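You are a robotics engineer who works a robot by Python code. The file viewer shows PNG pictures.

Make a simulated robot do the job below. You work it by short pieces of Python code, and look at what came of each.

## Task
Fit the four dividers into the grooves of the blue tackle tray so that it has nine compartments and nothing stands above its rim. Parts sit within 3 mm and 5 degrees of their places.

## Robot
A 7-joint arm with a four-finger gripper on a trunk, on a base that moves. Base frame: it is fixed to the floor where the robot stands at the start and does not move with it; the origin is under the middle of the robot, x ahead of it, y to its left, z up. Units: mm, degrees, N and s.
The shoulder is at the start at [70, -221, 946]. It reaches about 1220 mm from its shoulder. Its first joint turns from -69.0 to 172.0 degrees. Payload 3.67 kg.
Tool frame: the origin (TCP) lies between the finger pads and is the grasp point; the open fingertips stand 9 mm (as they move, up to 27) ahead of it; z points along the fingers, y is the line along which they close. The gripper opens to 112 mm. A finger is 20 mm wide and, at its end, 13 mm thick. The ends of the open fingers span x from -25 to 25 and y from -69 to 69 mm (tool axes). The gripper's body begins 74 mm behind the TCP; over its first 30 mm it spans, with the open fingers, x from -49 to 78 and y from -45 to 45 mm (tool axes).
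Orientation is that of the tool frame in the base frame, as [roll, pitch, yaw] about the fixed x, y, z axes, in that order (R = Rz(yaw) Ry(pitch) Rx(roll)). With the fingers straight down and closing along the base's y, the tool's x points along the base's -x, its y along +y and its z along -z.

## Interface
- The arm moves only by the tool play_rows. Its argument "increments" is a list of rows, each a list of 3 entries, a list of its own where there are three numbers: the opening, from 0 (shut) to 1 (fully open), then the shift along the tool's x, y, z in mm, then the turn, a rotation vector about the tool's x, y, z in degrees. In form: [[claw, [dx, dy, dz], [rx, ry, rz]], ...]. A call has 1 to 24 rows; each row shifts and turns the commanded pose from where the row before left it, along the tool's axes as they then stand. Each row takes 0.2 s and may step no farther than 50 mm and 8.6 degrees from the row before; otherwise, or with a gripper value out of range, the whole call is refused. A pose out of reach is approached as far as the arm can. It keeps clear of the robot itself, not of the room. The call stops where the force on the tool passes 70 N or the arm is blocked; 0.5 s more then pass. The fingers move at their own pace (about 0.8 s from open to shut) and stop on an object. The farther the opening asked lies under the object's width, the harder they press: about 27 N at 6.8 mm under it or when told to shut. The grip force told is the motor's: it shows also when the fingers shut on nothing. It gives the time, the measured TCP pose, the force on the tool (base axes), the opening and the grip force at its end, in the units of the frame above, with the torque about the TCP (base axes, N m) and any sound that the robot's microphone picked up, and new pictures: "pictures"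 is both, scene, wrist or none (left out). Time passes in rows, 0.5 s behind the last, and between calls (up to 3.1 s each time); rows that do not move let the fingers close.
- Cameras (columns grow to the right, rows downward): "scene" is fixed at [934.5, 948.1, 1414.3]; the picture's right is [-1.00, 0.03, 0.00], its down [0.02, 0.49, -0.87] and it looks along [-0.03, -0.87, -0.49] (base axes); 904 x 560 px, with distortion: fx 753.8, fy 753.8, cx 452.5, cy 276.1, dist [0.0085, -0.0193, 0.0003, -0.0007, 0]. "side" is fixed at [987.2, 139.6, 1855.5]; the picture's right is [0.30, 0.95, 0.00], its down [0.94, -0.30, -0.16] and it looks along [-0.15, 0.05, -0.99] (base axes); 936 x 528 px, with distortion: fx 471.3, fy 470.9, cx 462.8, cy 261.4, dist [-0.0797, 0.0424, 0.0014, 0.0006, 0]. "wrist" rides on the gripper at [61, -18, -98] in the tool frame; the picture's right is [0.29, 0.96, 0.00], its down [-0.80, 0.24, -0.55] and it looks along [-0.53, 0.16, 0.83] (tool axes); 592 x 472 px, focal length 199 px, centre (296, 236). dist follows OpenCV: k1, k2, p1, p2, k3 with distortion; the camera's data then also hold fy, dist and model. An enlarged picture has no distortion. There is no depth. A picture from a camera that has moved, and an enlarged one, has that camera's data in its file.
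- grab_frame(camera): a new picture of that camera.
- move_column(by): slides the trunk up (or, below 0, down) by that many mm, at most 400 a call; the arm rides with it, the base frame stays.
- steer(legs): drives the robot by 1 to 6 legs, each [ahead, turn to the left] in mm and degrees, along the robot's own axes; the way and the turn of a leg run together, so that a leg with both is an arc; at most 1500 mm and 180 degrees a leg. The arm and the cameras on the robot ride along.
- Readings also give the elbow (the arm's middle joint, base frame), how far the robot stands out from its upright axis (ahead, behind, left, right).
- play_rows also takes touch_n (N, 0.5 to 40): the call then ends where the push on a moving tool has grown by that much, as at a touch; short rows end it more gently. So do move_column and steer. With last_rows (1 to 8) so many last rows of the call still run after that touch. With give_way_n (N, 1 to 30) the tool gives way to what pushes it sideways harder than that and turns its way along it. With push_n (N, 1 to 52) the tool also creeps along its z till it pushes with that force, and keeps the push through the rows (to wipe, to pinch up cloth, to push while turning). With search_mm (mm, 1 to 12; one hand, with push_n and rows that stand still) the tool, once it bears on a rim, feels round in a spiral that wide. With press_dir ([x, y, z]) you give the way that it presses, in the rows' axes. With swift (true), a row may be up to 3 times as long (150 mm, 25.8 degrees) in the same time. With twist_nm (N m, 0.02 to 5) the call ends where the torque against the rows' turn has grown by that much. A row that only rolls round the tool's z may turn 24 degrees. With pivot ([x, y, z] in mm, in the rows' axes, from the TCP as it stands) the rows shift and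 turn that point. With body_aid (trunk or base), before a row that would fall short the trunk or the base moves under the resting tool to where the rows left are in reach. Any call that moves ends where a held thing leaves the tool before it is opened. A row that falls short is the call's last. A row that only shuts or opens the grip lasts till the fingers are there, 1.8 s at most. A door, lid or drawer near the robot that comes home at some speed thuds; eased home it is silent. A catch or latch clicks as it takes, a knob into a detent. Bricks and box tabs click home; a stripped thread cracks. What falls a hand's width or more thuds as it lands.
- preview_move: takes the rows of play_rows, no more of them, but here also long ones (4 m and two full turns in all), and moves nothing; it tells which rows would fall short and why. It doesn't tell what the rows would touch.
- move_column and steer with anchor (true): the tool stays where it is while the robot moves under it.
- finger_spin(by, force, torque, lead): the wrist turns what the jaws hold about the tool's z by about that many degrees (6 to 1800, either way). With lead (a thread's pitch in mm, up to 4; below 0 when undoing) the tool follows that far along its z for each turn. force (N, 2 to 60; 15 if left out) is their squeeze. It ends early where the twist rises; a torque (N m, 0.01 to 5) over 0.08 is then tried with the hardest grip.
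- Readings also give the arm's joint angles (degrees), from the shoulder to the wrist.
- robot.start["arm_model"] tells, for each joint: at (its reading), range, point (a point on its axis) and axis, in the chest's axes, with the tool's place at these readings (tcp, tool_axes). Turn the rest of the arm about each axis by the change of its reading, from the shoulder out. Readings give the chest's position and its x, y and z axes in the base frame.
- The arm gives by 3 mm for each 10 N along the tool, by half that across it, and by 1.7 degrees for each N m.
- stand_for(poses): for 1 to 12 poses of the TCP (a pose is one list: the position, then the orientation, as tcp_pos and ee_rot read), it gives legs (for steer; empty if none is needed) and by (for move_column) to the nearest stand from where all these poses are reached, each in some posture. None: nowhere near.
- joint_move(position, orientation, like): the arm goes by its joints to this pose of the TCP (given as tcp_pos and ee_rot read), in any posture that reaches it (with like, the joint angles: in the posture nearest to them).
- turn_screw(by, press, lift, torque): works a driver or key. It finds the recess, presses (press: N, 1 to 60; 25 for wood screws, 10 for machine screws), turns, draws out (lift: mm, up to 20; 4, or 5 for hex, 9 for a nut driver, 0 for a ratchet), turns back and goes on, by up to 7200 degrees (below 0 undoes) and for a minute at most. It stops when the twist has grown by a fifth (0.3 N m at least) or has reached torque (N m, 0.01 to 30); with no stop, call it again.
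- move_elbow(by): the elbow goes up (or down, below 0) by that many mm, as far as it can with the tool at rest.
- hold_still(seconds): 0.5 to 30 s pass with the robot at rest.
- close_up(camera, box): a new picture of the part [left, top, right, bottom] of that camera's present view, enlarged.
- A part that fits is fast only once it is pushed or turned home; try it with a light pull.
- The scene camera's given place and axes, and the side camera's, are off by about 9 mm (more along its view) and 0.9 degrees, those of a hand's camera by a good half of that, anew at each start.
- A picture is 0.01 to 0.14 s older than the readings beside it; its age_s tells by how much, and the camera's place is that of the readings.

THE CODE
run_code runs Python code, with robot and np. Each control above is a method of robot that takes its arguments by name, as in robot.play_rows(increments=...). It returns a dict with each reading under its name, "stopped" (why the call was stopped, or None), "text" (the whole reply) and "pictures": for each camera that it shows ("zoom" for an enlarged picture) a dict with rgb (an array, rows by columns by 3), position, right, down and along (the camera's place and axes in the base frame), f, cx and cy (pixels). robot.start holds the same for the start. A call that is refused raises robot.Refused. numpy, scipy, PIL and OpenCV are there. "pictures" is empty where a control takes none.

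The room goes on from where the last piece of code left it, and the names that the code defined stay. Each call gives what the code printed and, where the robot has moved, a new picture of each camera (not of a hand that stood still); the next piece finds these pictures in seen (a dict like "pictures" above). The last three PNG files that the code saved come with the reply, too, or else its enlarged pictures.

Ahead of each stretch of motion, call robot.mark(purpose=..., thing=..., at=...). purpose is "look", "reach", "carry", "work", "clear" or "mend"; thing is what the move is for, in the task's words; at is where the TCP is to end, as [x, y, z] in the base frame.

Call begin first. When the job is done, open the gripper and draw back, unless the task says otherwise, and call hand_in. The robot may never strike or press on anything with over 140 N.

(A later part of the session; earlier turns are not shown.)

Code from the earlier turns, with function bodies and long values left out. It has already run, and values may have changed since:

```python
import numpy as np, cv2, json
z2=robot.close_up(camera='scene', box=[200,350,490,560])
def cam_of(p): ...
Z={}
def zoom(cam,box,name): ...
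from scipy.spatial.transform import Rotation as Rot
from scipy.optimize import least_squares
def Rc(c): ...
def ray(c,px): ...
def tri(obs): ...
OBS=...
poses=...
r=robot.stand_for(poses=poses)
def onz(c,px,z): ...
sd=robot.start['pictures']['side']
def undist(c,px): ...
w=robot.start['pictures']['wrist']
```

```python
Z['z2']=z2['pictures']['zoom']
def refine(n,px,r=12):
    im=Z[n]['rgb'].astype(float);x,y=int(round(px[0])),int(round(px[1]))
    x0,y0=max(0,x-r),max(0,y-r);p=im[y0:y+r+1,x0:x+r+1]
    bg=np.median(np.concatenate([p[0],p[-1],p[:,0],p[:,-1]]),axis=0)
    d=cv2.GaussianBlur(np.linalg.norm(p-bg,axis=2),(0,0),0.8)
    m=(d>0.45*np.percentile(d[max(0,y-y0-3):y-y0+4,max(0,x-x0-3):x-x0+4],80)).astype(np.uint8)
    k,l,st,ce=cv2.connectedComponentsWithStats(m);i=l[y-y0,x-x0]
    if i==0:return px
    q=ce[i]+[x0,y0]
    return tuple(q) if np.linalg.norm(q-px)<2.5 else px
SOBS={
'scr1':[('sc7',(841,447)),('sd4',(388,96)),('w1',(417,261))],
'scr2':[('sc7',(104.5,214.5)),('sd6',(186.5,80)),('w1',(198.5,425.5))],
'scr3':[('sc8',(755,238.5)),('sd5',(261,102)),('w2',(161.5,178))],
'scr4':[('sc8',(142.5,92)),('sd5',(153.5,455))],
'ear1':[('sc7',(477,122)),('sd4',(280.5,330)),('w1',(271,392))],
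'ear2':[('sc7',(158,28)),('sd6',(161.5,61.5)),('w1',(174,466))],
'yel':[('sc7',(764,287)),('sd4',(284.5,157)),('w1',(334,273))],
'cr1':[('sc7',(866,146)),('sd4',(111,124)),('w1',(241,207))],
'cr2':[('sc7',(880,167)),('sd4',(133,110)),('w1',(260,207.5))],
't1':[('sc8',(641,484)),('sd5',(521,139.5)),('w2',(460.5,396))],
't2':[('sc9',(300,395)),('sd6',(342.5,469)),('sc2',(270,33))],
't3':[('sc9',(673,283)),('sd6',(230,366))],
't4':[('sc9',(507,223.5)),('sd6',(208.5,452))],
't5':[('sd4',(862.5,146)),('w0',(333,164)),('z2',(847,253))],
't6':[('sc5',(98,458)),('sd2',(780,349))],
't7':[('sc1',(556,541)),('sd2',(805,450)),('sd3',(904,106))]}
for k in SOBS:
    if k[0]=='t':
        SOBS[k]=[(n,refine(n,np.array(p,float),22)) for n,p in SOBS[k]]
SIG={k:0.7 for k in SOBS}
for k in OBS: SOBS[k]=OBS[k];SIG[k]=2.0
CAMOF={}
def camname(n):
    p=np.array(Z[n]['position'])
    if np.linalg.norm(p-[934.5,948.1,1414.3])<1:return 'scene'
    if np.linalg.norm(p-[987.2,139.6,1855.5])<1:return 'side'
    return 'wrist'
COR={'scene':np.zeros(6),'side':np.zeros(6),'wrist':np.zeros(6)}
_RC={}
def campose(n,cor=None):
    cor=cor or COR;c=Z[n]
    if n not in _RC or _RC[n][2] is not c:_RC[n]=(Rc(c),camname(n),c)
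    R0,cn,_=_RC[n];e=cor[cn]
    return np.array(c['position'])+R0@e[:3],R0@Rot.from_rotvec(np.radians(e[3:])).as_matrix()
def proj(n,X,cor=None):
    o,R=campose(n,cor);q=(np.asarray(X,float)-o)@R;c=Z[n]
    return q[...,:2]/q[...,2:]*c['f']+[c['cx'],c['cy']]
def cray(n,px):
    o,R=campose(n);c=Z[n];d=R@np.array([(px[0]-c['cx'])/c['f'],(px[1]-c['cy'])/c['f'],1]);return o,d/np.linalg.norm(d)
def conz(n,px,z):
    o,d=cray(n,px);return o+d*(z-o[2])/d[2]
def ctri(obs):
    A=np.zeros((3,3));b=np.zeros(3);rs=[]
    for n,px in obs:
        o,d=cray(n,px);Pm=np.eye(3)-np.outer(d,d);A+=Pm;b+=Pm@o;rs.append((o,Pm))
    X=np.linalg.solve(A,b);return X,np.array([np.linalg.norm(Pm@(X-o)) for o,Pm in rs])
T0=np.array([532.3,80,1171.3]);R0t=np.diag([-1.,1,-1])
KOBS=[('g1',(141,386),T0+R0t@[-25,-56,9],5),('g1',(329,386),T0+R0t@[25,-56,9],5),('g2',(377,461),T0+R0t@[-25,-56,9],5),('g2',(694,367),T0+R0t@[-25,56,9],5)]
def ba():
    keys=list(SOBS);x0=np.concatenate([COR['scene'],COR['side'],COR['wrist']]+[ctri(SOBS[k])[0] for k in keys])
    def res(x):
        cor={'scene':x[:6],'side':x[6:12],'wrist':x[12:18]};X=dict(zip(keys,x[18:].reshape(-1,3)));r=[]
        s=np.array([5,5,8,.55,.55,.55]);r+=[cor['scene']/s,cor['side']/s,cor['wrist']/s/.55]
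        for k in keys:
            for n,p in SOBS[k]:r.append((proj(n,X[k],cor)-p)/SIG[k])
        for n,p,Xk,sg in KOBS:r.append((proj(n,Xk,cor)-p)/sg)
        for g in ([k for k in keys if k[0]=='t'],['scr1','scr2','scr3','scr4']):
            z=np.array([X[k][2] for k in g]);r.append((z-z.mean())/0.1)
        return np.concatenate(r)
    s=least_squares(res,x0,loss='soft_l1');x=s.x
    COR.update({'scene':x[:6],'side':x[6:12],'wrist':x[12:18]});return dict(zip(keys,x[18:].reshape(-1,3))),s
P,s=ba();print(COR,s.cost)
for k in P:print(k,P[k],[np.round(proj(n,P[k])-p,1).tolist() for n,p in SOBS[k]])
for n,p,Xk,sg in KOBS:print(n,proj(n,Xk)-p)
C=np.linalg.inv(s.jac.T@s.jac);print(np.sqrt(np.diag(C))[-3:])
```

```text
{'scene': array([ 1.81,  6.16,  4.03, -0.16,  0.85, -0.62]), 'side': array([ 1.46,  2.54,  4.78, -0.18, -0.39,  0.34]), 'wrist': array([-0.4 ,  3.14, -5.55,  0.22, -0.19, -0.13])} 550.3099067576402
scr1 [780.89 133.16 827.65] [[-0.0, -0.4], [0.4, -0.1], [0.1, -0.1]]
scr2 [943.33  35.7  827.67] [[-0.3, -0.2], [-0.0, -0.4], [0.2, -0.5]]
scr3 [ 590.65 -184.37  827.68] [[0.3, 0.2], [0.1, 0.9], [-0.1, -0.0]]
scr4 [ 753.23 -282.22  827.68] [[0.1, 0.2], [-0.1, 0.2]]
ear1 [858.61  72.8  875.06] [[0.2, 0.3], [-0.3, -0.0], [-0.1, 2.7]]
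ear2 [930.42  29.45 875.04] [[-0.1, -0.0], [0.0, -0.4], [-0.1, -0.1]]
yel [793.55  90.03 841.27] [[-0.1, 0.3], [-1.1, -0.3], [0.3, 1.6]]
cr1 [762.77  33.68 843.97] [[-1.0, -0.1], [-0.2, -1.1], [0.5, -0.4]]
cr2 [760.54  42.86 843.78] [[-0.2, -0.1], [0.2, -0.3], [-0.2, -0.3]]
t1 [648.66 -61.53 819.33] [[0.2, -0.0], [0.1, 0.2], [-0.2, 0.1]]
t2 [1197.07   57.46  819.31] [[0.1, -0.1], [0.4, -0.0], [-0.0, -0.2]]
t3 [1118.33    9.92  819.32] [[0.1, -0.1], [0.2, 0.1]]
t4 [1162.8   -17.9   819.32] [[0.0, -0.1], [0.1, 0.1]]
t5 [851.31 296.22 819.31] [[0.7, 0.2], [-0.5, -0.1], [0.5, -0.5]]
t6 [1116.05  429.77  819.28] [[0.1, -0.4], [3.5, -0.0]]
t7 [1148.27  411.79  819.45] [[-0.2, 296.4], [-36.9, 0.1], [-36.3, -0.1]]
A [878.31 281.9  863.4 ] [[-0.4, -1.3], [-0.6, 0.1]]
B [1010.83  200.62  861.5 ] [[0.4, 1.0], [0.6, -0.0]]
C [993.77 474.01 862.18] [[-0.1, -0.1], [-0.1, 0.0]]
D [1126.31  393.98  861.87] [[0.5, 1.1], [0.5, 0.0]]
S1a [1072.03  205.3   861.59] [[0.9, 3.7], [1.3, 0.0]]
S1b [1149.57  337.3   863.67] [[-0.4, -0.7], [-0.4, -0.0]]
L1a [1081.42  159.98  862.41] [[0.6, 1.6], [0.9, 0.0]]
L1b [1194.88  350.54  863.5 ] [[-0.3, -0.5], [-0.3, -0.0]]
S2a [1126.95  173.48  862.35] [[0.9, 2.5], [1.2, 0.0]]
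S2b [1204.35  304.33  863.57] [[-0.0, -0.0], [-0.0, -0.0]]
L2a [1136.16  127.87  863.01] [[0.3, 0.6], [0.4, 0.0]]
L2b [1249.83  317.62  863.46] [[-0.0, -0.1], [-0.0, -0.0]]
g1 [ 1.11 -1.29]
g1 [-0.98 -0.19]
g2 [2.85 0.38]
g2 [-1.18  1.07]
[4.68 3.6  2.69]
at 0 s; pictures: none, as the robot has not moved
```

```python
del SOBS['t7'];SOBS['t6'].append(('sc1',refine('sc1',np.array([556.,541]),22)))
P,s=ba();print(COR,s.cost)
for k in list(OBS)+['t6']:print(k,P[k],[np.round(proj(n,P[k])-p,1).tolist() for n,p in SOBS[k]])
AM=robot.start['arm_model']
def fk(q):
    pts=[np.array(p,float) for p in AM['point']];R=np.eye(3);t=np.zeros(3);out=[]
    for i in range(7):
        out.append(R@pts[i]+t)
        a=np.array(AM['axis'][i]);Ri=Rot.from_rotvec(a/np.linalg.norm(a)*np.radians(q[i]-AM['at'][i])).as_matrix()
        t=t+R@(pts[i]-Ri@pts[i]);R=R@Ri
    return R@np.array(AM['tcp'])+t,R@np.array(AM['tool_axes']).T,out
def Rdown(yaw):return Rot.from_euler('xyz',[180,0,yaw],degrees=True).as_matrix()
def ik(p,R,base,q0,h=946):
    Rb=Rot.from_euler('z',base[2],degrees=True).as_matrix();o=np.array([base[0],base[1],h])
    pl=Rb.T@(np.array(p)-o);Rl=Rb.T@R;rg=np.array(AM['range'])
    def f(q):
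        a,b,_=fk(q);return np.concatenate([a-pl,300*Rot.from_matrix(b.T@Rl).as_rotvec(),0.01*(q-q0)])
    s=least_squares(f,np.clip(q0,rg[:,0]+1,rg[:,1]-1),bounds=(rg[:,0],rg[:,1]));return s.x,np.linalg.norm(s.fun[:6]),Rb@fk(s.x)[2][3]+o
for base in [(352,252,40),(383,225,35)]:
    q=np.array(AM['at'])
    for p,yaw in [((1138,255,875),239.3),((980,351,875),239.3),((1193,223,875),239.3),((1110,271,875),239.3),((984,305,875),149.3),((1021,370,875),149.3)]:
        q,e,el=ik(p,Rdown(yaw),base,q);print(base,p,q,round(e,2),el)
```

```text
{'scene': array([ 1.89,  5.53,  1.79, -0.22,  0.8 , -0.6 ]), 'side': array([-1.55,  1.12,  3.03, -0.28, -0.12,  0.29]), 'wrist': array([ 0.02,  3.28, -4.6 ,  0.11, -0.13, -0.14])} 810.325555079081
A [879.15 283.48 863.85] [[-0.4, -1.2], [-0.6, 0.1]]
B [1011.87  202.09  861.86] [[0.4, 1.0], [0.6, -0.0]]
C [994.57 476.11 863.22] [[-0.3, -0.7], [-0.3, 0.0]]
D [1127.32  395.95  862.74] [[0.1, 0.2], [0.1, 0.0]]
S1a [1073.13  206.82  862.01] [[0.9, 3.4], [1.3, 0.0]]
S1b [1150.66  339.14  864.4 ] [[-0.7, -1.6], [-0.8, -0.1]]
L1a [1082.59  161.38  862.73] [[0.6, 1.5], [0.9, 0.0]]
L1b [1196.02  352.43  864.29] [[-0.8, -1.7], [-0.8, -0.1]]
S2a [1128.16  174.93  862.73] [[0.8, 2.2], [1.1, 0.0]]
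S2b [1205.59  306.06  864.22] [[-0.5, -0.9], [-0.5, -0.1]]
L2a [1137.44  129.19  863.3 ] [[0.2, 0.4], [0.3, 0.0]]
L2b [1251.13  319.4   864.17] [[-0.7, -1.2], [-0.7, -0.1]]
t6 [1117.39  430.97  819.42] [[-0.7, -1.3], [0.1, 0.5], [174.7, 379.8]]
(352, 252, 40) (1138, 255, 875) [169.05  47.17  -1.03 111.78 -52.74 -64.14  -2.46] 0.0 [ 871.99  -98.73 1285.92]
(352, 252, 40) (980, 351, 875) [168.54  37.25   8.04 127.48 -48.19 -55.58  14.3 ] 0.0 [ 838.07  -34.38 1347.71]
(352, 252, 40) (1193, 223, 875) [167.43  48.95  -2.52 104.73 -52.51 -66.13  -8.99] 0.0 [ 884.54 -103.17 1270.38]
(352, 252, 40) (1110, 271, 875) [169.5   45.03  -0.68 115.08 -51.62 -62.15  -0.  ] 0.0 [ 863.16  -88.4  1300.63]
(352, 252, 40) (984, 305, 875) [170.     7.69 -15.2  129.46  -7.41 -39.08  60.12] 0.0 [ 693.51  146.71 1446.21]
(352, 252, 40) (1021, 370, 875) [163.94   6.49 -10.56 121.63  -4.83 -41.47  62.37] 0.0 [ 725.5   191.41 1431.94]
(383, 225, 35) (1138, 255, 875) [160.85  43.22  10.27 112.89 -51.45 -62.67   1.45] 0.0 [ 899.52 -112.22 1296.6 ]
(383, 225, 35) (980, 351, 875) [161.48  32.51  19.17 126.83 -46.24 -54.14  17.82] 0.0 [ 864.16  -36.81 1357.17]
(383, 225, 35) (1193, 223, 875) [159.44  45.15   8.44 106.39 -51.49 -64.77  -4.99] 0.0 [ 910.72 -120.85 1280.49]
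(383, 225, 35) (1110, 271, 875) [161.53  41.12  10.67 115.92 -50.3  -60.75   3.93] 0.0 [ 891.04 -100.43 1310.65]
(383, 225, 35) (984, 305, 875) [168.85   8.34  -3.03 129.35 -11.91 -39.58  70.32] 0.0 [ 722.22   98.24 1443.57]
(383, 225, 35) (1021, 370, 875) [162.67   6.44   1.02 121.    -9.63 -42.08  71.93] 0.0 [ 754.83  144.99 1428.56]
at 0 s; pictures: none, as the robot has not moved
```

```python
SOBS['t6']=SOBS['t6'][:2]
P,s=ba();print(COR,s.cost)
robot.mark(purpose='reach',thing='first long divider',at=[690,600,1171])
r=robot.steer(legs=[[100,38],[290,0]]);print(r['text'])
```

```text
{'scene': array([ 1.84,  5.32,  1.65, -0.24,  0.8 , -0.61]), 'side': array([-1.78,  1.1 ,  3.01, -0.28, -0.1 ,  0.28]), 'wrist': array([ 0.11,  3.24, -4.52,  0.1 , -0.12, -0.14])} 18.20095576174686
time: 4.0
tcp_pos: [689.8, 604.6, 1171.2]
ee_rot: [-180.0, -0.1, -141.6]
ft_force: [0.3, 0.1, 0.9]
ft_torque: [0.04, -0.01, 0.01]
opening: 112.0
finger_force: 0.0
joint angles: [169.6, 6.4, 43.7, 98.3, -12.0, -78.7, 45.2]
elbow: [630.7, 130.0, 1450.3]
trunk travel left (down, up): [-394.0, 446.0]
robot x, y, heading: [320.1, 212.8, 38.4]
stands out: [593.0, 280.0, 300.0, 335.0]
chest position: [320.9, 212.0, 944.8]
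chest axes: [[0.7834, 0.6215, -0.0005], [-0.6215, 0.7834, 0.0002], [0.0005, 0.0002, 1.0]]
at 4 s; pictures: scene, wrist, side
```

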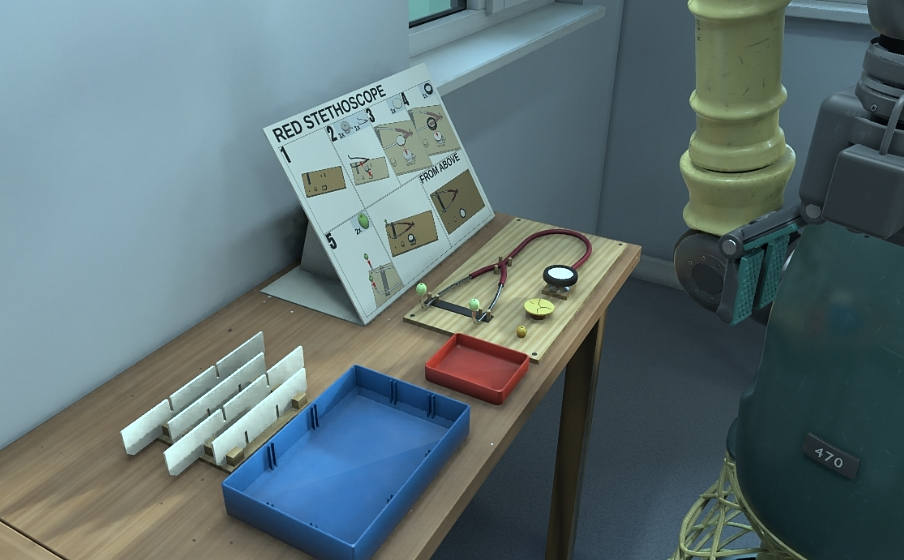

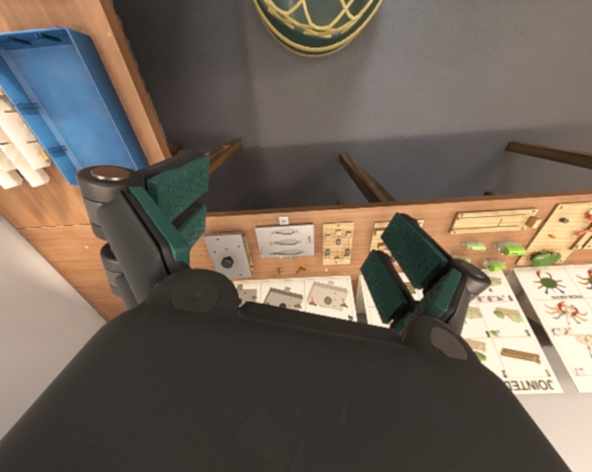

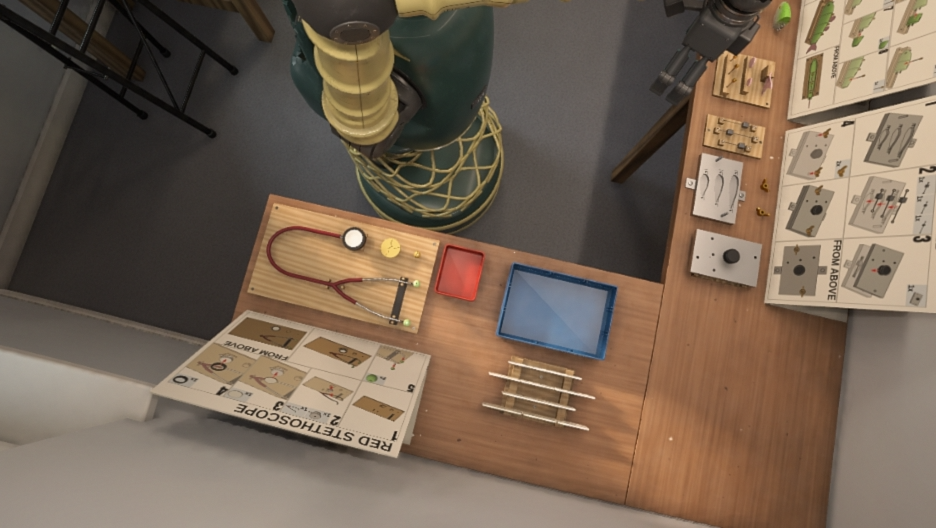

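```python
RD={'0':robot.start,'1':r}
zoom('scene',[664,180,904,330],'g3')
zoom('side',[610,10,780,106],'g4')
zoom('wrist',[0,20,213,190],'w3')
print(cam_of(Z['w3']))
```

```text
g3 2832.9 -794.7 361.5 (564, 904, 3)
g4 2387.7 -744.7 1326.6 (526, 936, 3)
w3 553.8 821.8 599.7 (472, 592, 3)
{'position': array([ 651. ,  551.1, 1268.9]), 'right': array([-0.82,  0.57,  0.  ]), 'down': array([0.48, 0.68, 0.55]), 'along': array([ 0.32,  0.45, -0.83]), 'f': 553.8, 'cx': 821.8, 'cy': 599.7, 'age_s': 0.046}
at 4 s; pictures: 029_zoom.png, 030_zoom.png, 031_zoom.png
```

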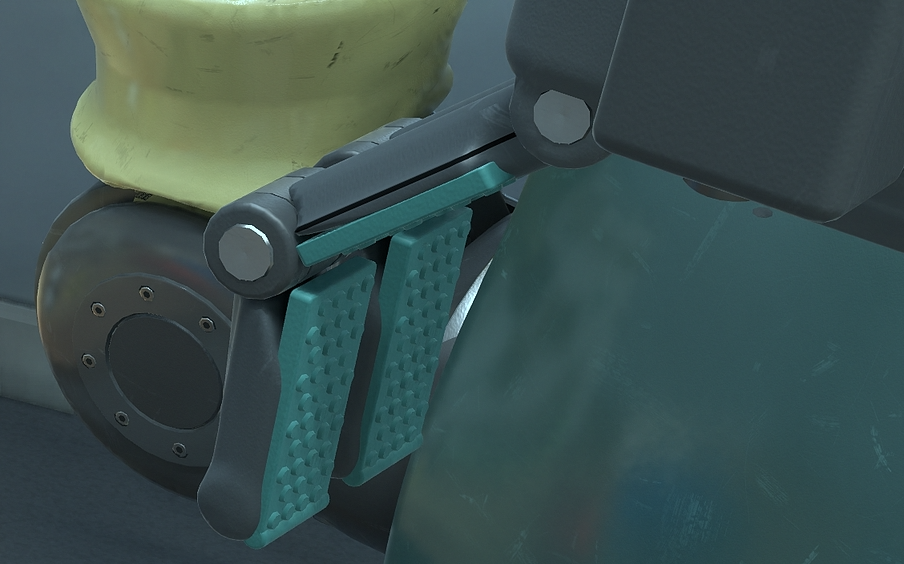

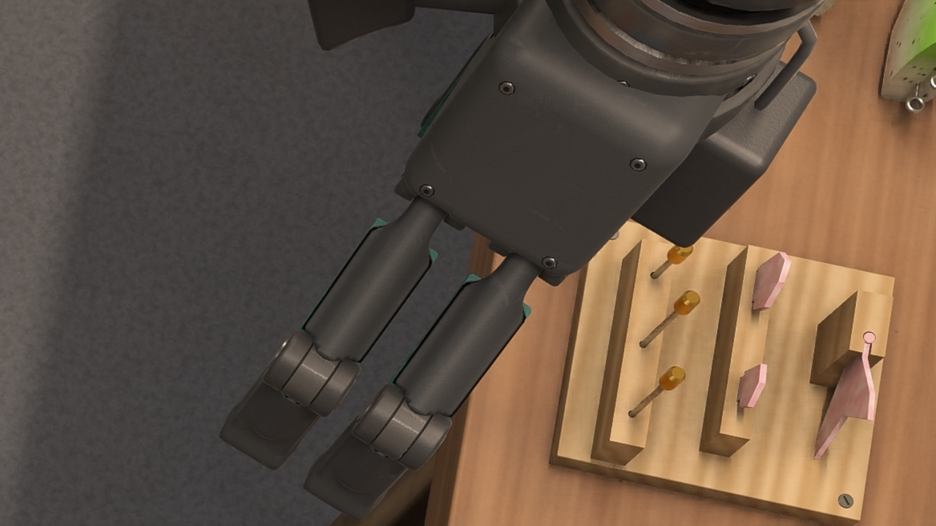

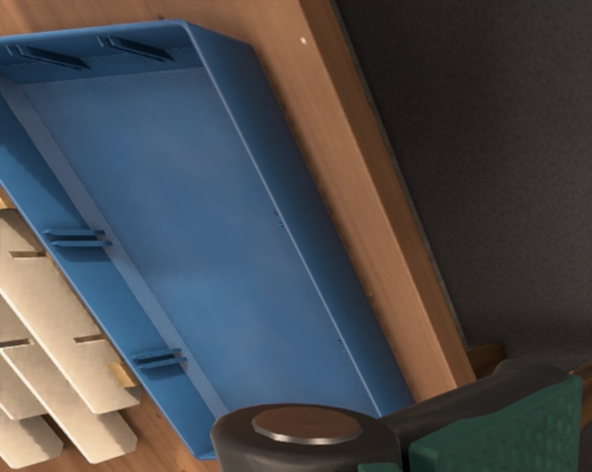

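```python
from scipy.spatial.transform import Slerp
from scipy.interpolate import BSpline
def pose_of(r):return np.array(r['tcp_pos'],float),Rot.from_euler('xyz',r['ee_rot'],degrees=True).as_matrix()
CMD={'p':np.array(r['tcp_pos'],float),'R':Rdown(-141.6),'g':1.0}
def rows_from(poses,grips):
    p,R=CMD['p'],CMD['R'];rows=[]
    for (p2,R2),g in zip(poses,grips):
        rows.append([float(g),[round(float(v),3) for v in R.T@(p2-p)],[round(float(v),4) for v in np.degrees(Rot.from_matrix(R.T@R2).as_rotvec())]]);p,R=p2,R2
    return rows
def curve(ctrl,R2,n,rot=(0,1),ease=0.25):
    pts=np.array([CMD['p']]+[np.array(c,float) for c in ctrl]);k=min(2,len(pts)-1)
    t=np.concatenate([np.zeros(k),np.linspace(0,1,len(pts)-k+1),np.ones(k)])
    d=BSpline(t,pts,k)(np.linspace(0,1,600));L=np.concatenate([[0],np.cumsum(np.linalg.norm(np.diff(d,axis=0),axis=1))])+np.linspace(0,1e-9,600)
    tt=(np.arange(n)+.5)/n;v=np.minimum(1,np.minimum(tt,1-tt)/ease) if ease else np.ones(n);s=np.cumsum(v)/v.sum()
    sl=Slerp([0,1],Rot.from_matrix([CMD['R'],R2]));out=[]
    for a in s:
        b=np.clip((a-rot[0])/(rot[1]-rot[0]),0,1)
        out.append((np.array([np.interp(a*L[-1],L,d[:,i]) for i in range(3)]),sl(b).as_matrix()))
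    return out
LOG=[]
def play(poses,grips=None,**kw):
    if grips is None:grips=CMD['g']
    if np.isscalar(grips):grips=[grips]*len(poses)
    rows=rows_from(poses,grips);r=robot.play_rows(increments=rows,**kw)
    CMD.update(p=poses[-1][0].copy(),R=poses[-1][1].copy(),g=grips[-1]);LOG.append((dict(CMD),{k:v for k,v in r.items() if k!='pictures'}))
    print(r['text']);print('CMD',CMD['p'],Rot.from_matrix(CMD['R']).as_euler('xyz',degrees=True));return r
cL2=(P['L2a']+P['L2b'])/2;d=P['L2b']-P['L2a'];yawR=np.degrees(np.arctan2(d[1],d[0]));print(cL2,yawR)
goal=np.array([cL2[0],cL2[1],915.])
ps=curve([[cL2[0]-20,cL2[1]+15,1060],goal],Rdown(yawR+180),20,rot=(0,.85))
gs=list(np.linspace(1,17/112,13)[1:])+[17/112]*8
pv=robot.preview_move(increments=rows_from(ps,gs));print(pv['text'])
```

```text
[1194.27  224.53  863.81] 59.138908421076046
every row is in reach
at 4 s; pictures: scene, wrist, side
```

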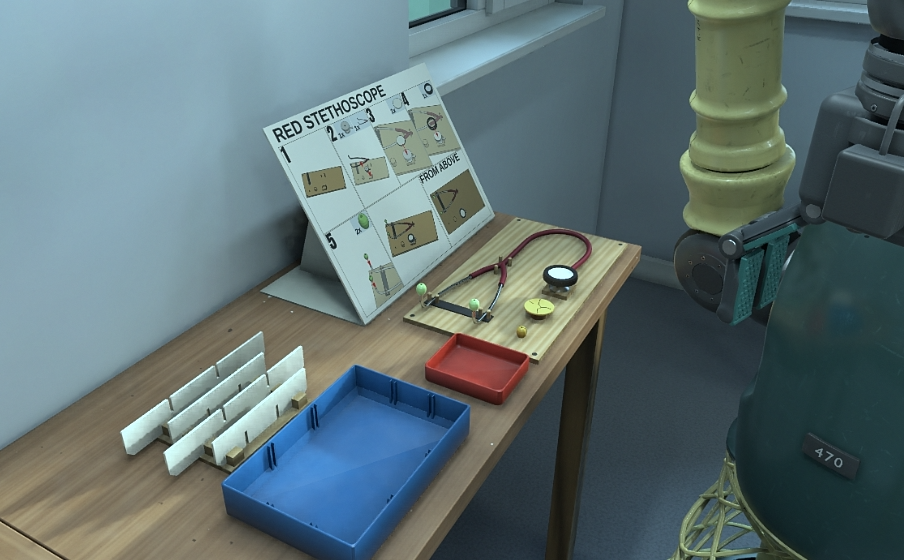

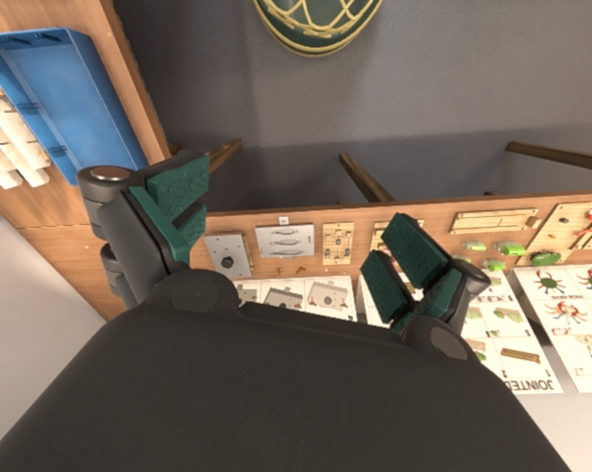

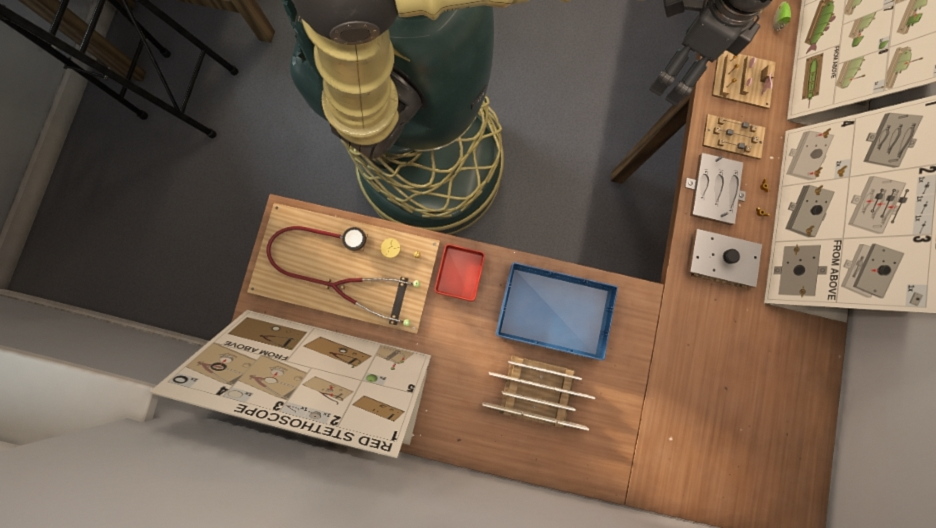

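```python
robot.mark(purpose='reach',thing='first long divider',at=goal.tolist())
r=play(ps,gs);RD['2']=r
zoom('scene',[90,215,330,365],'g5')
zoom('scene',[110,315,290,427],'g6')
zoom('wrist',[150,50,450,330],'w4')
```

```text
time: 9.0
tcp_pos: [1192.3, 225.4, 915.4]
ee_rot: [-180.0, -0.1, -120.9]
ft_force: [0.0, -1.3, -0.2]
ft_torque: [-0.02, -0.01, 0.0]
opening: 16.8
finger_force: 0.1
joint angles: [148.6, 62.3, 33.7, 96.7, -66.9, -86.6, 0.4]
elbow: [923.2, -174.0, 1152.6]
joints allow a turn about the tool's z of: [260.0, -170.0]
trunk travel left (down, up): [-394.0, 446.0]
robot x, y, heading: [322.6, 208.8, 38.5]
stands out: [743.0, 280.0, 300.0, 765.0]
chest position: [321.0, 210.7, 945.4]
chest axes: [[0.7831, 0.6218, -0.0003], [-0.6218, 0.7831, 0.0007], [0.0007, -0.0004, 1.0]]
CMD [1194.27  224.53  915.  ] [-180.      0.   -120.86]
g5 2836.0 1362.7 229.8 (564, 904, 3)
g6 3795.2 1720.9 -195.1 (564, 904, 3)
w4 336.2 289.3 313.5 (472, 592, 3)
at 9 s; pictures: scene, wrist, side, 035_zoom.png, 036_zoom.png, 037_zoom.png
```

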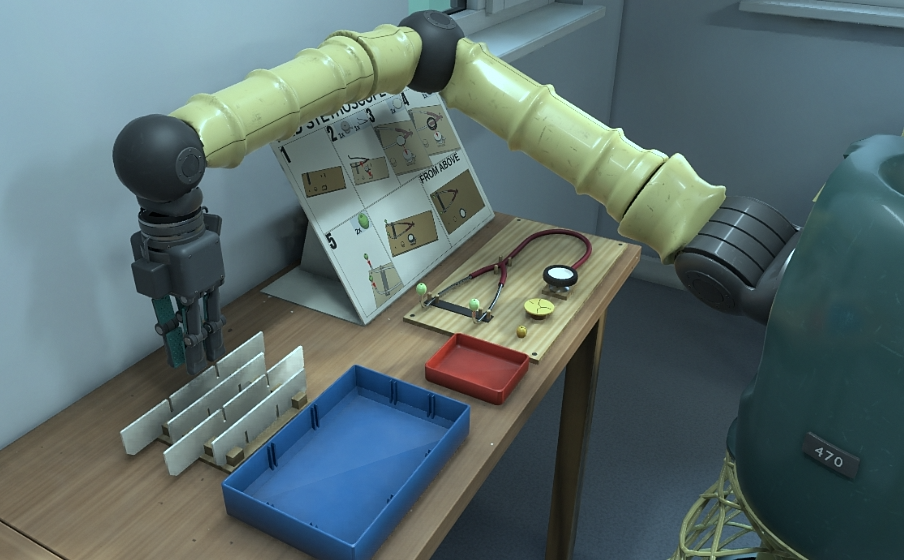

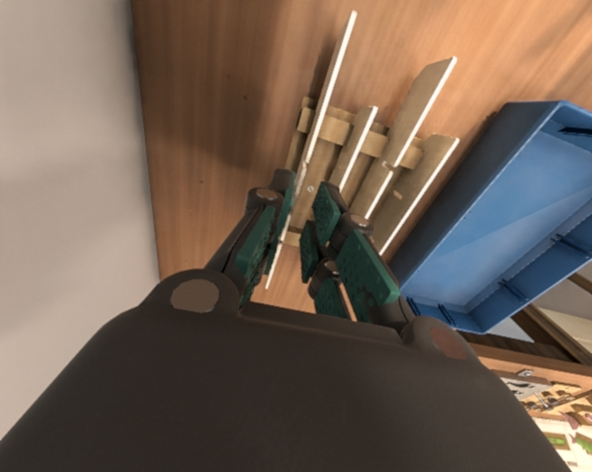

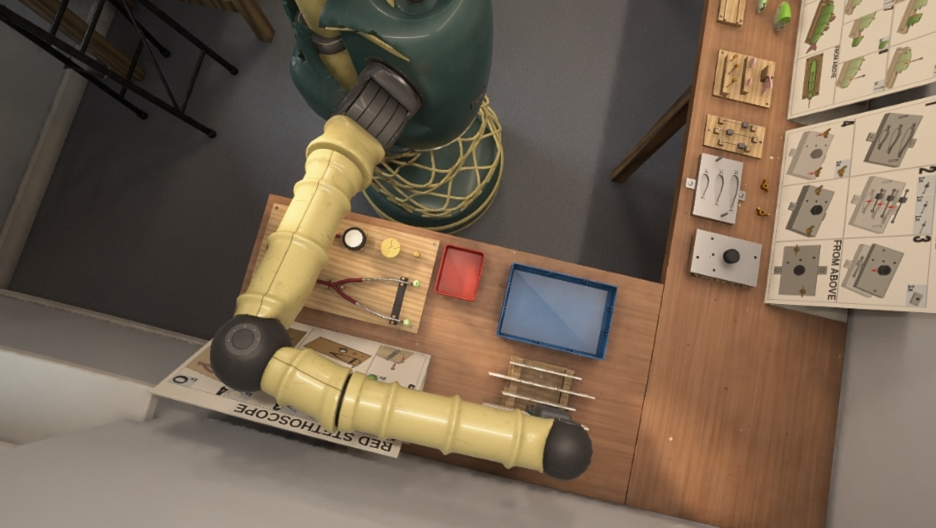

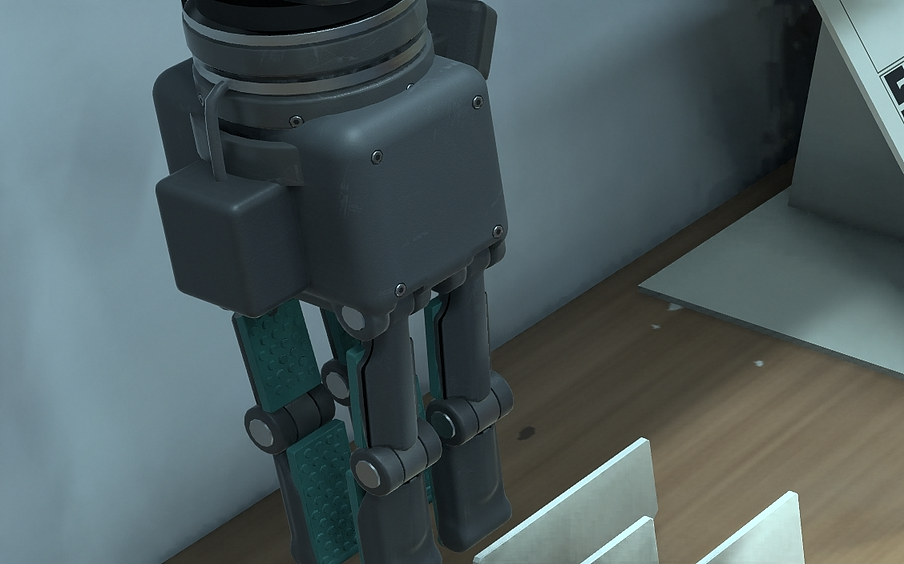

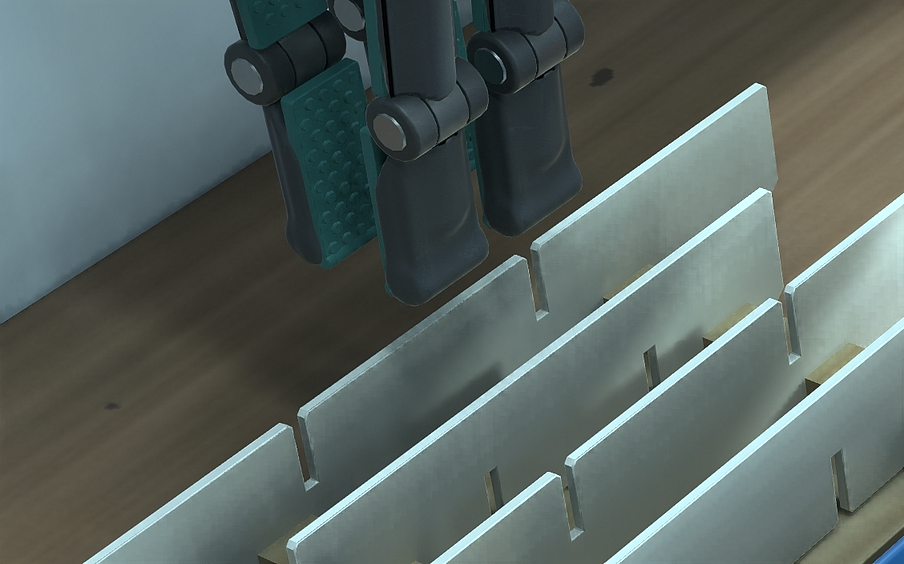

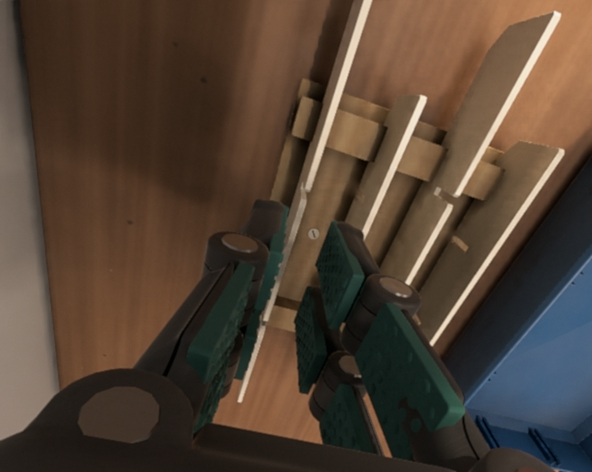

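```python
Z['scF']=robot.start['pictures']['scene'];Z['sdF']=robot.start['pictures']['side']
for a,b in [((263,128),(398,457)),((425,63),(151,391))]:
    print(ctri([('scF',undist(Z['scF'],a)),('sdF',undist(Z['sdF'],b))]))
zoom('wrist',[290,0,480,152],'w5')
zoom('wrist',[190,60,380,212],'w6')
zoom('wrist',[240,150,430,302],'w7')
print(cam_of(Z['w5']),cam_of(Z['w6']))
```

```text
(array([1139.27,  -19.98, 1085.27]), array([0.87, 0.87]))
(array([ 923.02, -379.75, 1083.22]), array([0.69, 0.69]))
w5 619.3 19.6 732.8 (472, 592, 3)
w6 619.3 330.2 546.5 (472, 592, 3)
w7 619.3 174.9 267.1 (472, 592, 3)
{'position': array([1176.4,  163. , 1012.4]), 'right': array([-0.97,  0.24, -0.  ]), 'down': array([0.2 , 0.81, 0.55]), 'along': array([ 0.14,  0.54, -0.83]), 'f': 619.3, 'cx': 19.6, 'cy': 732.8, 'age_s': 0.037} {'position': array([1176.4,  163. , 1012.4]), 'right': array([-0.97,  0.24, -0.  ]), 'down': array([0.2 , 0.81, 0.55]), 'along': array([ 0.14,  0.54, -0.83]), 'f': 619.3, 'cx': 330.2, 'cy': 546.5, 'age_s': 0.037}
at 9 s; pictures: 039_zoom.png, 040_zoom.png, 041_zoom.png
```

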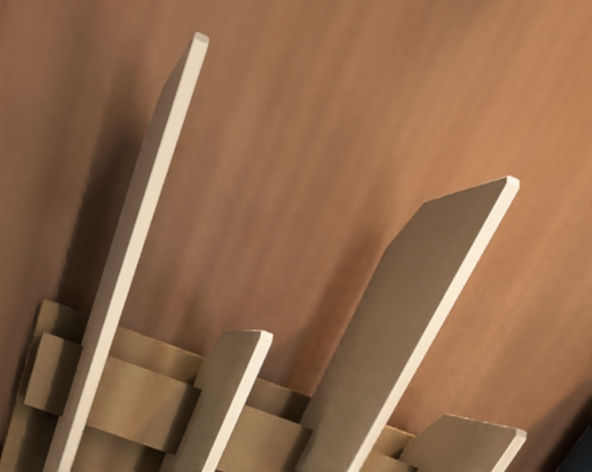

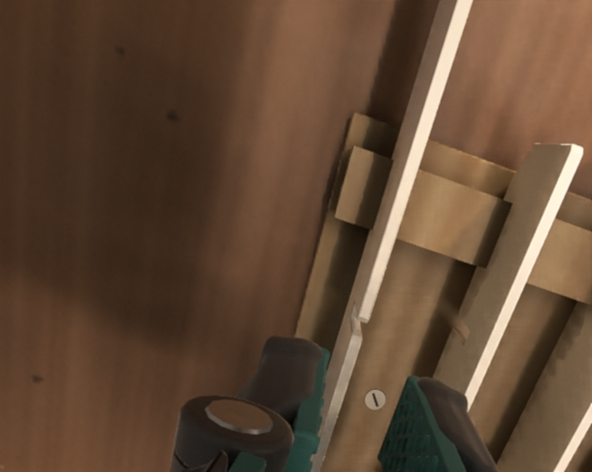

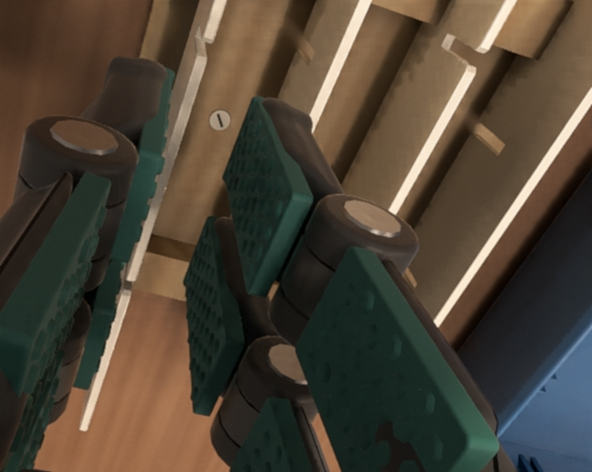

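```python
zoom('wrist',[402,200,592,352],'w8')
zoom('wrist',[402,80,592,232],'w9')
zoom('side',[462,348,618,436],'g7')
```

```text
w8 619.3 -327.2 111.8 (472, 592, 3)
w9 619.3 -327.2 484.4 (472, 592, 3)
g7 2733.3 13.1 -503.6 (526, 936, 3)
at 9 s; pictures: 042_zoom.png, 043_zoom.png, 044_zoom.png
```

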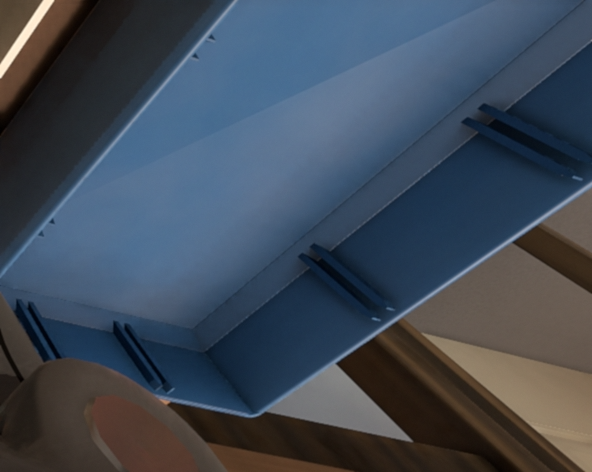

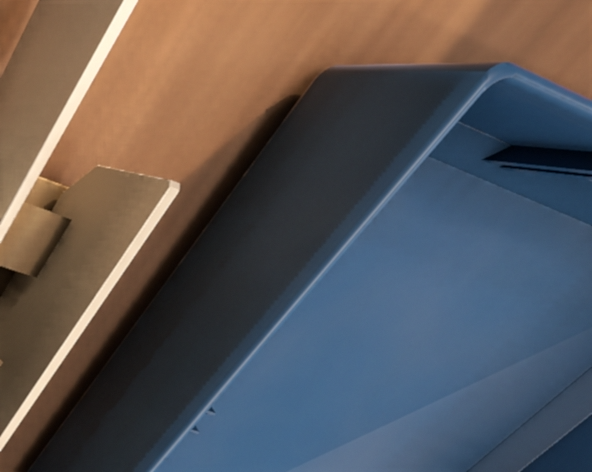

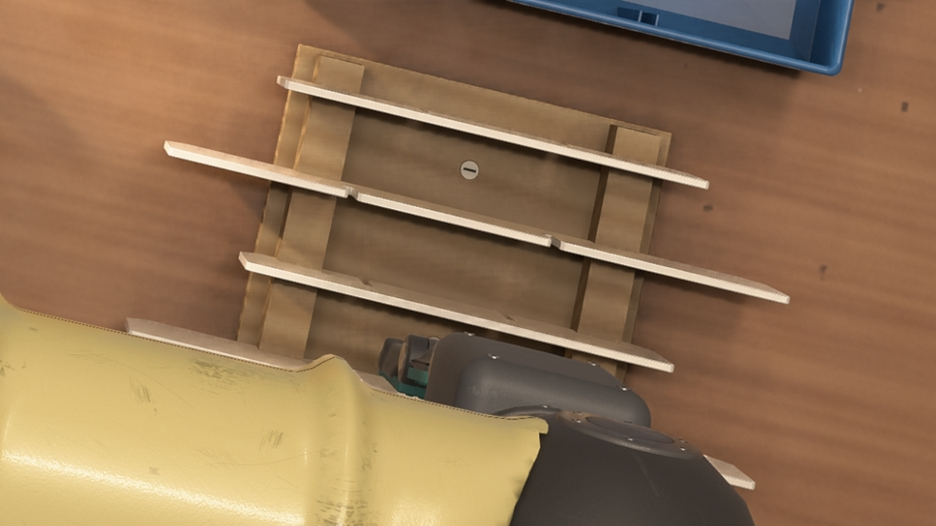

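```python
for k,o in {'L2a':[('w5',(202,40))],'L1a':[('w5',(513,182))],'S2a':[('w5',(266,335))],'S1a':[('w5',(521,434))],'L2b':[('w7',(84,429))],'B':[('w9',(503,68))],'C':[('w8',(256,414))],'A':[('w3',(187,22)),('w0',(310,224))]}.items():SOBS[k]=SOBS[k][:2]+o
SOBS['t5']=SOBS['t5'][:3]+[('w3',(303.5,40.5))]
def rf(n,p,r=12):return (n,refine(n,np.array(p,float),r))
SOBS['t8']=[rf('w6',(172,116)),rf('sd6',(488.5,453)),rf('sc2',(96,262))]
SOBS['t9']=[rf('w6',(120,50)),rf('sd6',(468,473)),rf('sc2',(78,218))]
SOBS['t10']=[rf('w6',(37.5,379)),rf('sc1',(134,36),15)]
SOBS['rs']=[('w6',(375,399.5)),('sd3',(433.5,346.5))]
for k in ['t8','t9','t10','rs']:SIG[k]=0.8
SNAP={'w0':'0','w1':'0','w2':'0','g1':'0','g2':'0','g3':'1','g4':'1','w3':'1'}
for n in ['g5','g6','g7','w4','w5','w6','w7','w8','w9']:SNAP[n]='2'
GOBS=[('g1','lo',-1,1,(398,79)),('g1','lo',1,1,(562,80)),('g4','lo',1,-1,(426.5,191)),('g4','lo',-1,-1,(549,263)),('g4','up',1,-1,(506.5,88)),('g4','up',-1,-1,(638,164)),
('g5','up',-1,1,(377,157)),('g5','up',1,1,(478,102)),('g5','lo',-1,1,(400.5,290)),('g5','lo',1,1,(498,232)),
('g1','bc',-1,1,(336,108)),('g2','bc',-1,-1,(379,293)),('g2','bc',-1,1,(556,241)),('g3','bc',-1,-1,(562,118)),('g5','bc',-1,1,(352,318)),('w4','bc',1,-1,(120,413)),
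('g1','mo',-1,1,(371,318)),('g1','mo',-1,-1,(158,186)),('g2','mo',-1,-1,(292,398)),('g2','mo',-1,1,(706,277)),('g3','mo',-1,-1,(245,253)),
('g6','m17',-1,-1,(245,77)),('g6','m17',-1,1,(388,132)),('w7','m17',1,-1,(84,135)),('w7','m17',1,1,(373,215))]
GP={'lo':[22,24,-84],'up':[22,24,-120],'bc':[29,15,-76],'mo':[26,62,-43],'m17':[26,15,-24]}
MP=np.array([61,-18,-98.]);Rm=np.mean([pose_of(RD[SNAP[n]])[1].T@Rc(Z[n]) for n in ['w0','w3','w4']],axis=0);u_,_,v_=np.linalg.svd(Rm);MR=u_@v_
TP={k:np.zeros(6) for k in RD}
def toolpose(k,tp=None):
    e=(tp or TP).get(k,np.zeros(6));p,R=pose_of(RD[k]);return p+e[:3],Rot.from_rotvec(np.radians(e[3:])).as_matrix()@R
def campose(n,cor=None,tp=None):
    cor=cor or COR;c=Z[n]
    if n not in _RC or _RC[n][2] is not c:_RC[n]=(Rc(c),camname(n),c)
    R0,cn,_=_RC[n];e=cor[cn];o=np.array(c['position'])
    if cn=='wrist':
        p,R=toolpose(SNAP[n],tp);o=p+R@MP;R0=R@MR
    return o+R0@e[:3],R0@Rot.from_rotvec(np.radians(e[3:])).as_matrix()
def ba():
    keys=list(SOBS);gk=list(GP);tk=list(RD)
    x0=np.concatenate([COR['scene'],COR['side'],COR['wrist']]+[TP.get(k,np.zeros(6)) for k in tk]+[GP[k] for k in gk]+[P[k] if k in P else ctri(SOBS[k])[0] for k in keys])
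    names=set([n for k in keys for n,p in SOBS[k]]+[g[0] for g in GOBS]+['g1','g2'])
    def un(x):
        i=18+6*len(tk);j=i+3*len(gk)
        return {'scene':x[:6],'side':x[6:12],'wrist':x[12:18]},dict(zip(tk,x[18:i].reshape(-1,6))),dict(zip(gk,x[i:j].reshape(-1,3))),dict(zip(keys,x[j:].reshape(-1,3)))
    def res(x):
        cor,tp,gp,X=un(x);r=[];cp={n:campose(n,cor,tp) for n in names};tl={k:toolpose(k,tp) for k in tk}
        def pr(n,Y):
            o,R=cp[n];q=(Y-o)@R;c=Z[n];return q[:2]/q[2]*c['f']+[c['cx'],c['cy']]
        s=np.array([5,5,8,.55,.55,.55]);r+=[cor['scene']/s,cor['side']/s,cor['wrist']/s/.55]
        for k in tk:r.append(tp[k]/[.8,.8,.8,.08,.08,.08])
        for k in keys:
            for n,p in SOBS[k]:r.append((pr(n,X[k])-p)/SIG[k])
        for n,g,sx,sy,p in GOBS:
            a,R=tl[SNAP[n]];r.append((pr(n,a+R@(gp[g]*[sx,sy,1]))-p)/(2 if n[0]=='w' else 1))
        for (n,p,_,sg),t in zip(KOBS,[[-25,-56,9],[25,-56,9],[-25,-56,9],[-25,56,9]]):
            a,R=tl['0'];r.append((pr(n,a+R@np.array(t))-p)/3)
        for g in ([k for k in keys if k[0]=='t'],['scr1','scr2','scr3','scr4']):
            z=np.array([X[k][2] for k in g]);r.append((z-z.mean())/0.1)
        return np.concatenate(r)
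    s=least_squares(res,x0,max_nfev=15);s=least_squares(res,s.x,loss='soft_l1',max_nfev=40);cor,tp,gp,X=un(s.x)
    COR.update(cor);TP.update(tp);GP.update(gp);return X,s
P,s=ba();print(COR,s.cost);print(TP);print(GP)
for k in P:print(k,P[k],[np.round(proj(n,P[k])-p,1).tolist() for n,p in SOBS[k]])
for n,g,sx,sy,p in GOBS:
    a,R=toolpose(SNAP[n]);print(n,g,proj(n,a+R@(GP[g]*[sx,sy,1]))-p)
a,R=toolpose('2');print(a,Rot.from_matrix(R).as_euler('xyz',degrees=True))
for k in ['L2a','L2b','S2a','S2b']:print(k,R.T@(P[k]-a))
```

```text
{'scene': array([ 3.2 ,  4.69,  1.14, -0.26,  0.67, -0.65]), 'side': array([-1.35,  1.15,  3.33, -0.29, -0.06,  0.16]), 'wrist': array([-0.73,  3.04, -3.73,  0.12, -0.21, -0.16])} 32.357652108486306
{'0': array([0.42, 0.35, 1.02, 0.03, 0.03, 0.03]), '1': array([-0.12,  0.21, -0.2 , -0.02, -0.03,  0.01]), '2': array([-0.21, -0.68, -0.35,  0.01, -0.03,  0.  ])}
{'lo': array([ 18.99,  40.76, -86.92]), 'up': array([  18.98,   40.73, -128.9 ]), 'bc': array([ 26.37,  27.97, -77.82]), 'mo': array([ 26.24,  68.98, -39.94]), 'm17': array([ 26.49,  21.61, -22.7 ])}
scr1 [782.68 135.6  828.79] [[-0.1, -0.2], [0.1, 0.0], [0.3, -0.4]]
scr2 [945.37  38.54 828.81] [[-0.2, -0.0], [-0.1, -0.3], [0.1, -0.6]]
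scr3 [ 593.73 -181.34  828.79] [[0.2, -0.0], [0.1, 0.3], [-0.1, 0.1]]
scr4 [ 756.41 -278.64  828.8 ] [[0.1, -0.0], [0.0, 0.1]]
ear1 [860.44  75.34 876.21] [[0.4, 0.3], [-0.1, 0.2], [-0.4, 2.7]]
ear2 [932.4   32.23 876.21] [[-0.0, 0.0], [0.3, -0.1], [-0.4, -0.1]]
yel [795.43  92.54 842.45] [[-0.0, 0.2], [-1.1, -0.2], [0.3, 1.5]]
cr1 [764.86  36.22 845.1 ] [[-1.0, -0.1], [-0.1, -1.1], [0.4, -0.6]]
cr2 [762.6   45.39 844.93] [[-0.2, -0.1], [0.3, -0.3], [-0.3, -0.4]]
t1 [651.27 -58.79 820.49] [[0.0, -0.2], [0.2, -0.1], [-0.1, 0.1]]
t2 [1199.2    60.64  820.5 ] [[0.1, 0.1], [0.1, 0.2], [-0.0, -0.0]]
t3 [1120.5    13.11  820.5 ] [[0.1, 0.0], [0.1, 0.3]]
t4 [1165.06  -14.6   820.5 ] [[0.1, 0.1], [0.1, 0.3]]
t5 [852.68 298.79 820.51] [[0.1, 0.6], [0.2, -0.1], [0.3, -0.0], [0.2, -0.2]]
t6 [1117.17  432.52  820.5 ] [[0.1, 0.0], [0.1, 0.3]]
A [879.39 284.09 864.4 ] [[-1.8, -1.1], [0.2, 0.8], [-2.8, 2.5], [-0.2, 1.3]]
B [1012.02  203.63  863.6 ] [[0.6, 0.2], [2.1, -2.3], [-1.3, 0.2]]
C [994.44 477.01 864.2 ] [[-1.1, -0.5], [0.1, -0.0], [-1.3, 1.6]]
D [1127.28  397.42  863.96] [[0.2, 0.4], [0.2, 0.0]]
S1a [1073.45  210.49  864.49] [[6.9, 1.8], [-0.1, 0.8], [1.1, -1.4]]
S1b [1150.72  340.7   865.6 ] [[-0.6, -1.3], [-0.7, -0.1]]
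L1a [1083.07  164.21  864.49] [[4.0, 0.8], [-0.0, 0.8], [0.4, -0.9]]
L1b [1196.02  354.08  865.5 ] [[-0.7, -1.4], [-0.7, -0.1]]
S2a [1128.46  177.61  864.5 ] [[3.6, 1.5], [0.7, 0.2], [0.2, -0.7]]
S2b [1205.67  307.79  865.42] [[-0.4, -0.6], [-0.4, -0.0]]
L2a [1137.85  131.73  864.81] [[2.3, -0.0], [0.1, 0.4], [-0.0, -0.6]]
L2b [1251.15  321.07  865.2 ] [[-1.1, -0.9], [-0.1, 0.2], [-0.9, 0.9]]
t8 [1217.06  148.74  820.5 ] [[-0.0, 0.0], [-0.1, 0.1], [0.0, 0.1]]
t9 [1224.54  133.03  820.5 ] [[-0.1, 0.1], [-0.3, 0.2], [0.1, 0.1]]
t10 [1286.38  203.51  820.48] [[0.4, 0.1], [-0.2, -0.3]]
rs [1181.14  234.58  827.  ] [[-0.3, 0.3], [-0.3, -0.3]]
g1 lo [ 0.18 -0.05]
g1 lo [-0.1   0.32]
g4 lo [-0.16 -0.33]
g4 lo [-0.12 -0.07]
g4 up [ 0.22 -0.02]
g4 up [0.01 0.6 ]
g5 up [-0.09 -0.1 ]
g5 up [-0.25 -0.09]
g5 lo [0.07 0.04]
g5 lo [ 0.1  -0.34]
g1 bc [-0.5   0.86]
g2 bc [-0.66 -0.09]
g2 bc [-0.15  0.41]
g3 bc [ 0.19 -0.78]
g5 bc [ 0.28 -0.13]
w4 bc [ 0.73 -0.44]
g1 mo [0.09 0.05]
g1 mo [ 0.02 -1.16]
g2 mo [ 0.19 -0.42]
g2 mo [ 0.07 -0.17]
g3 mo [-0.19  0.71]
g6 m17 [-0.12 -0.17]
g6 m17 [-0.22  0.42]
w7 m17 [ 0.14 -0.16]
w7 m17 [-0.48  1.43]
[1192.09  224.72  915.05] [-179.98   -0.08 -120.9 ]
L2a [107.58  -1.19  50.4 ]
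L2b [-113.08   -1.18   49.7 ]
S2a [73.03 30.43 50.64]
S2b [-78.32  31.03  49.51]
at 9 s; pictures: none, as the robot has not moved
```

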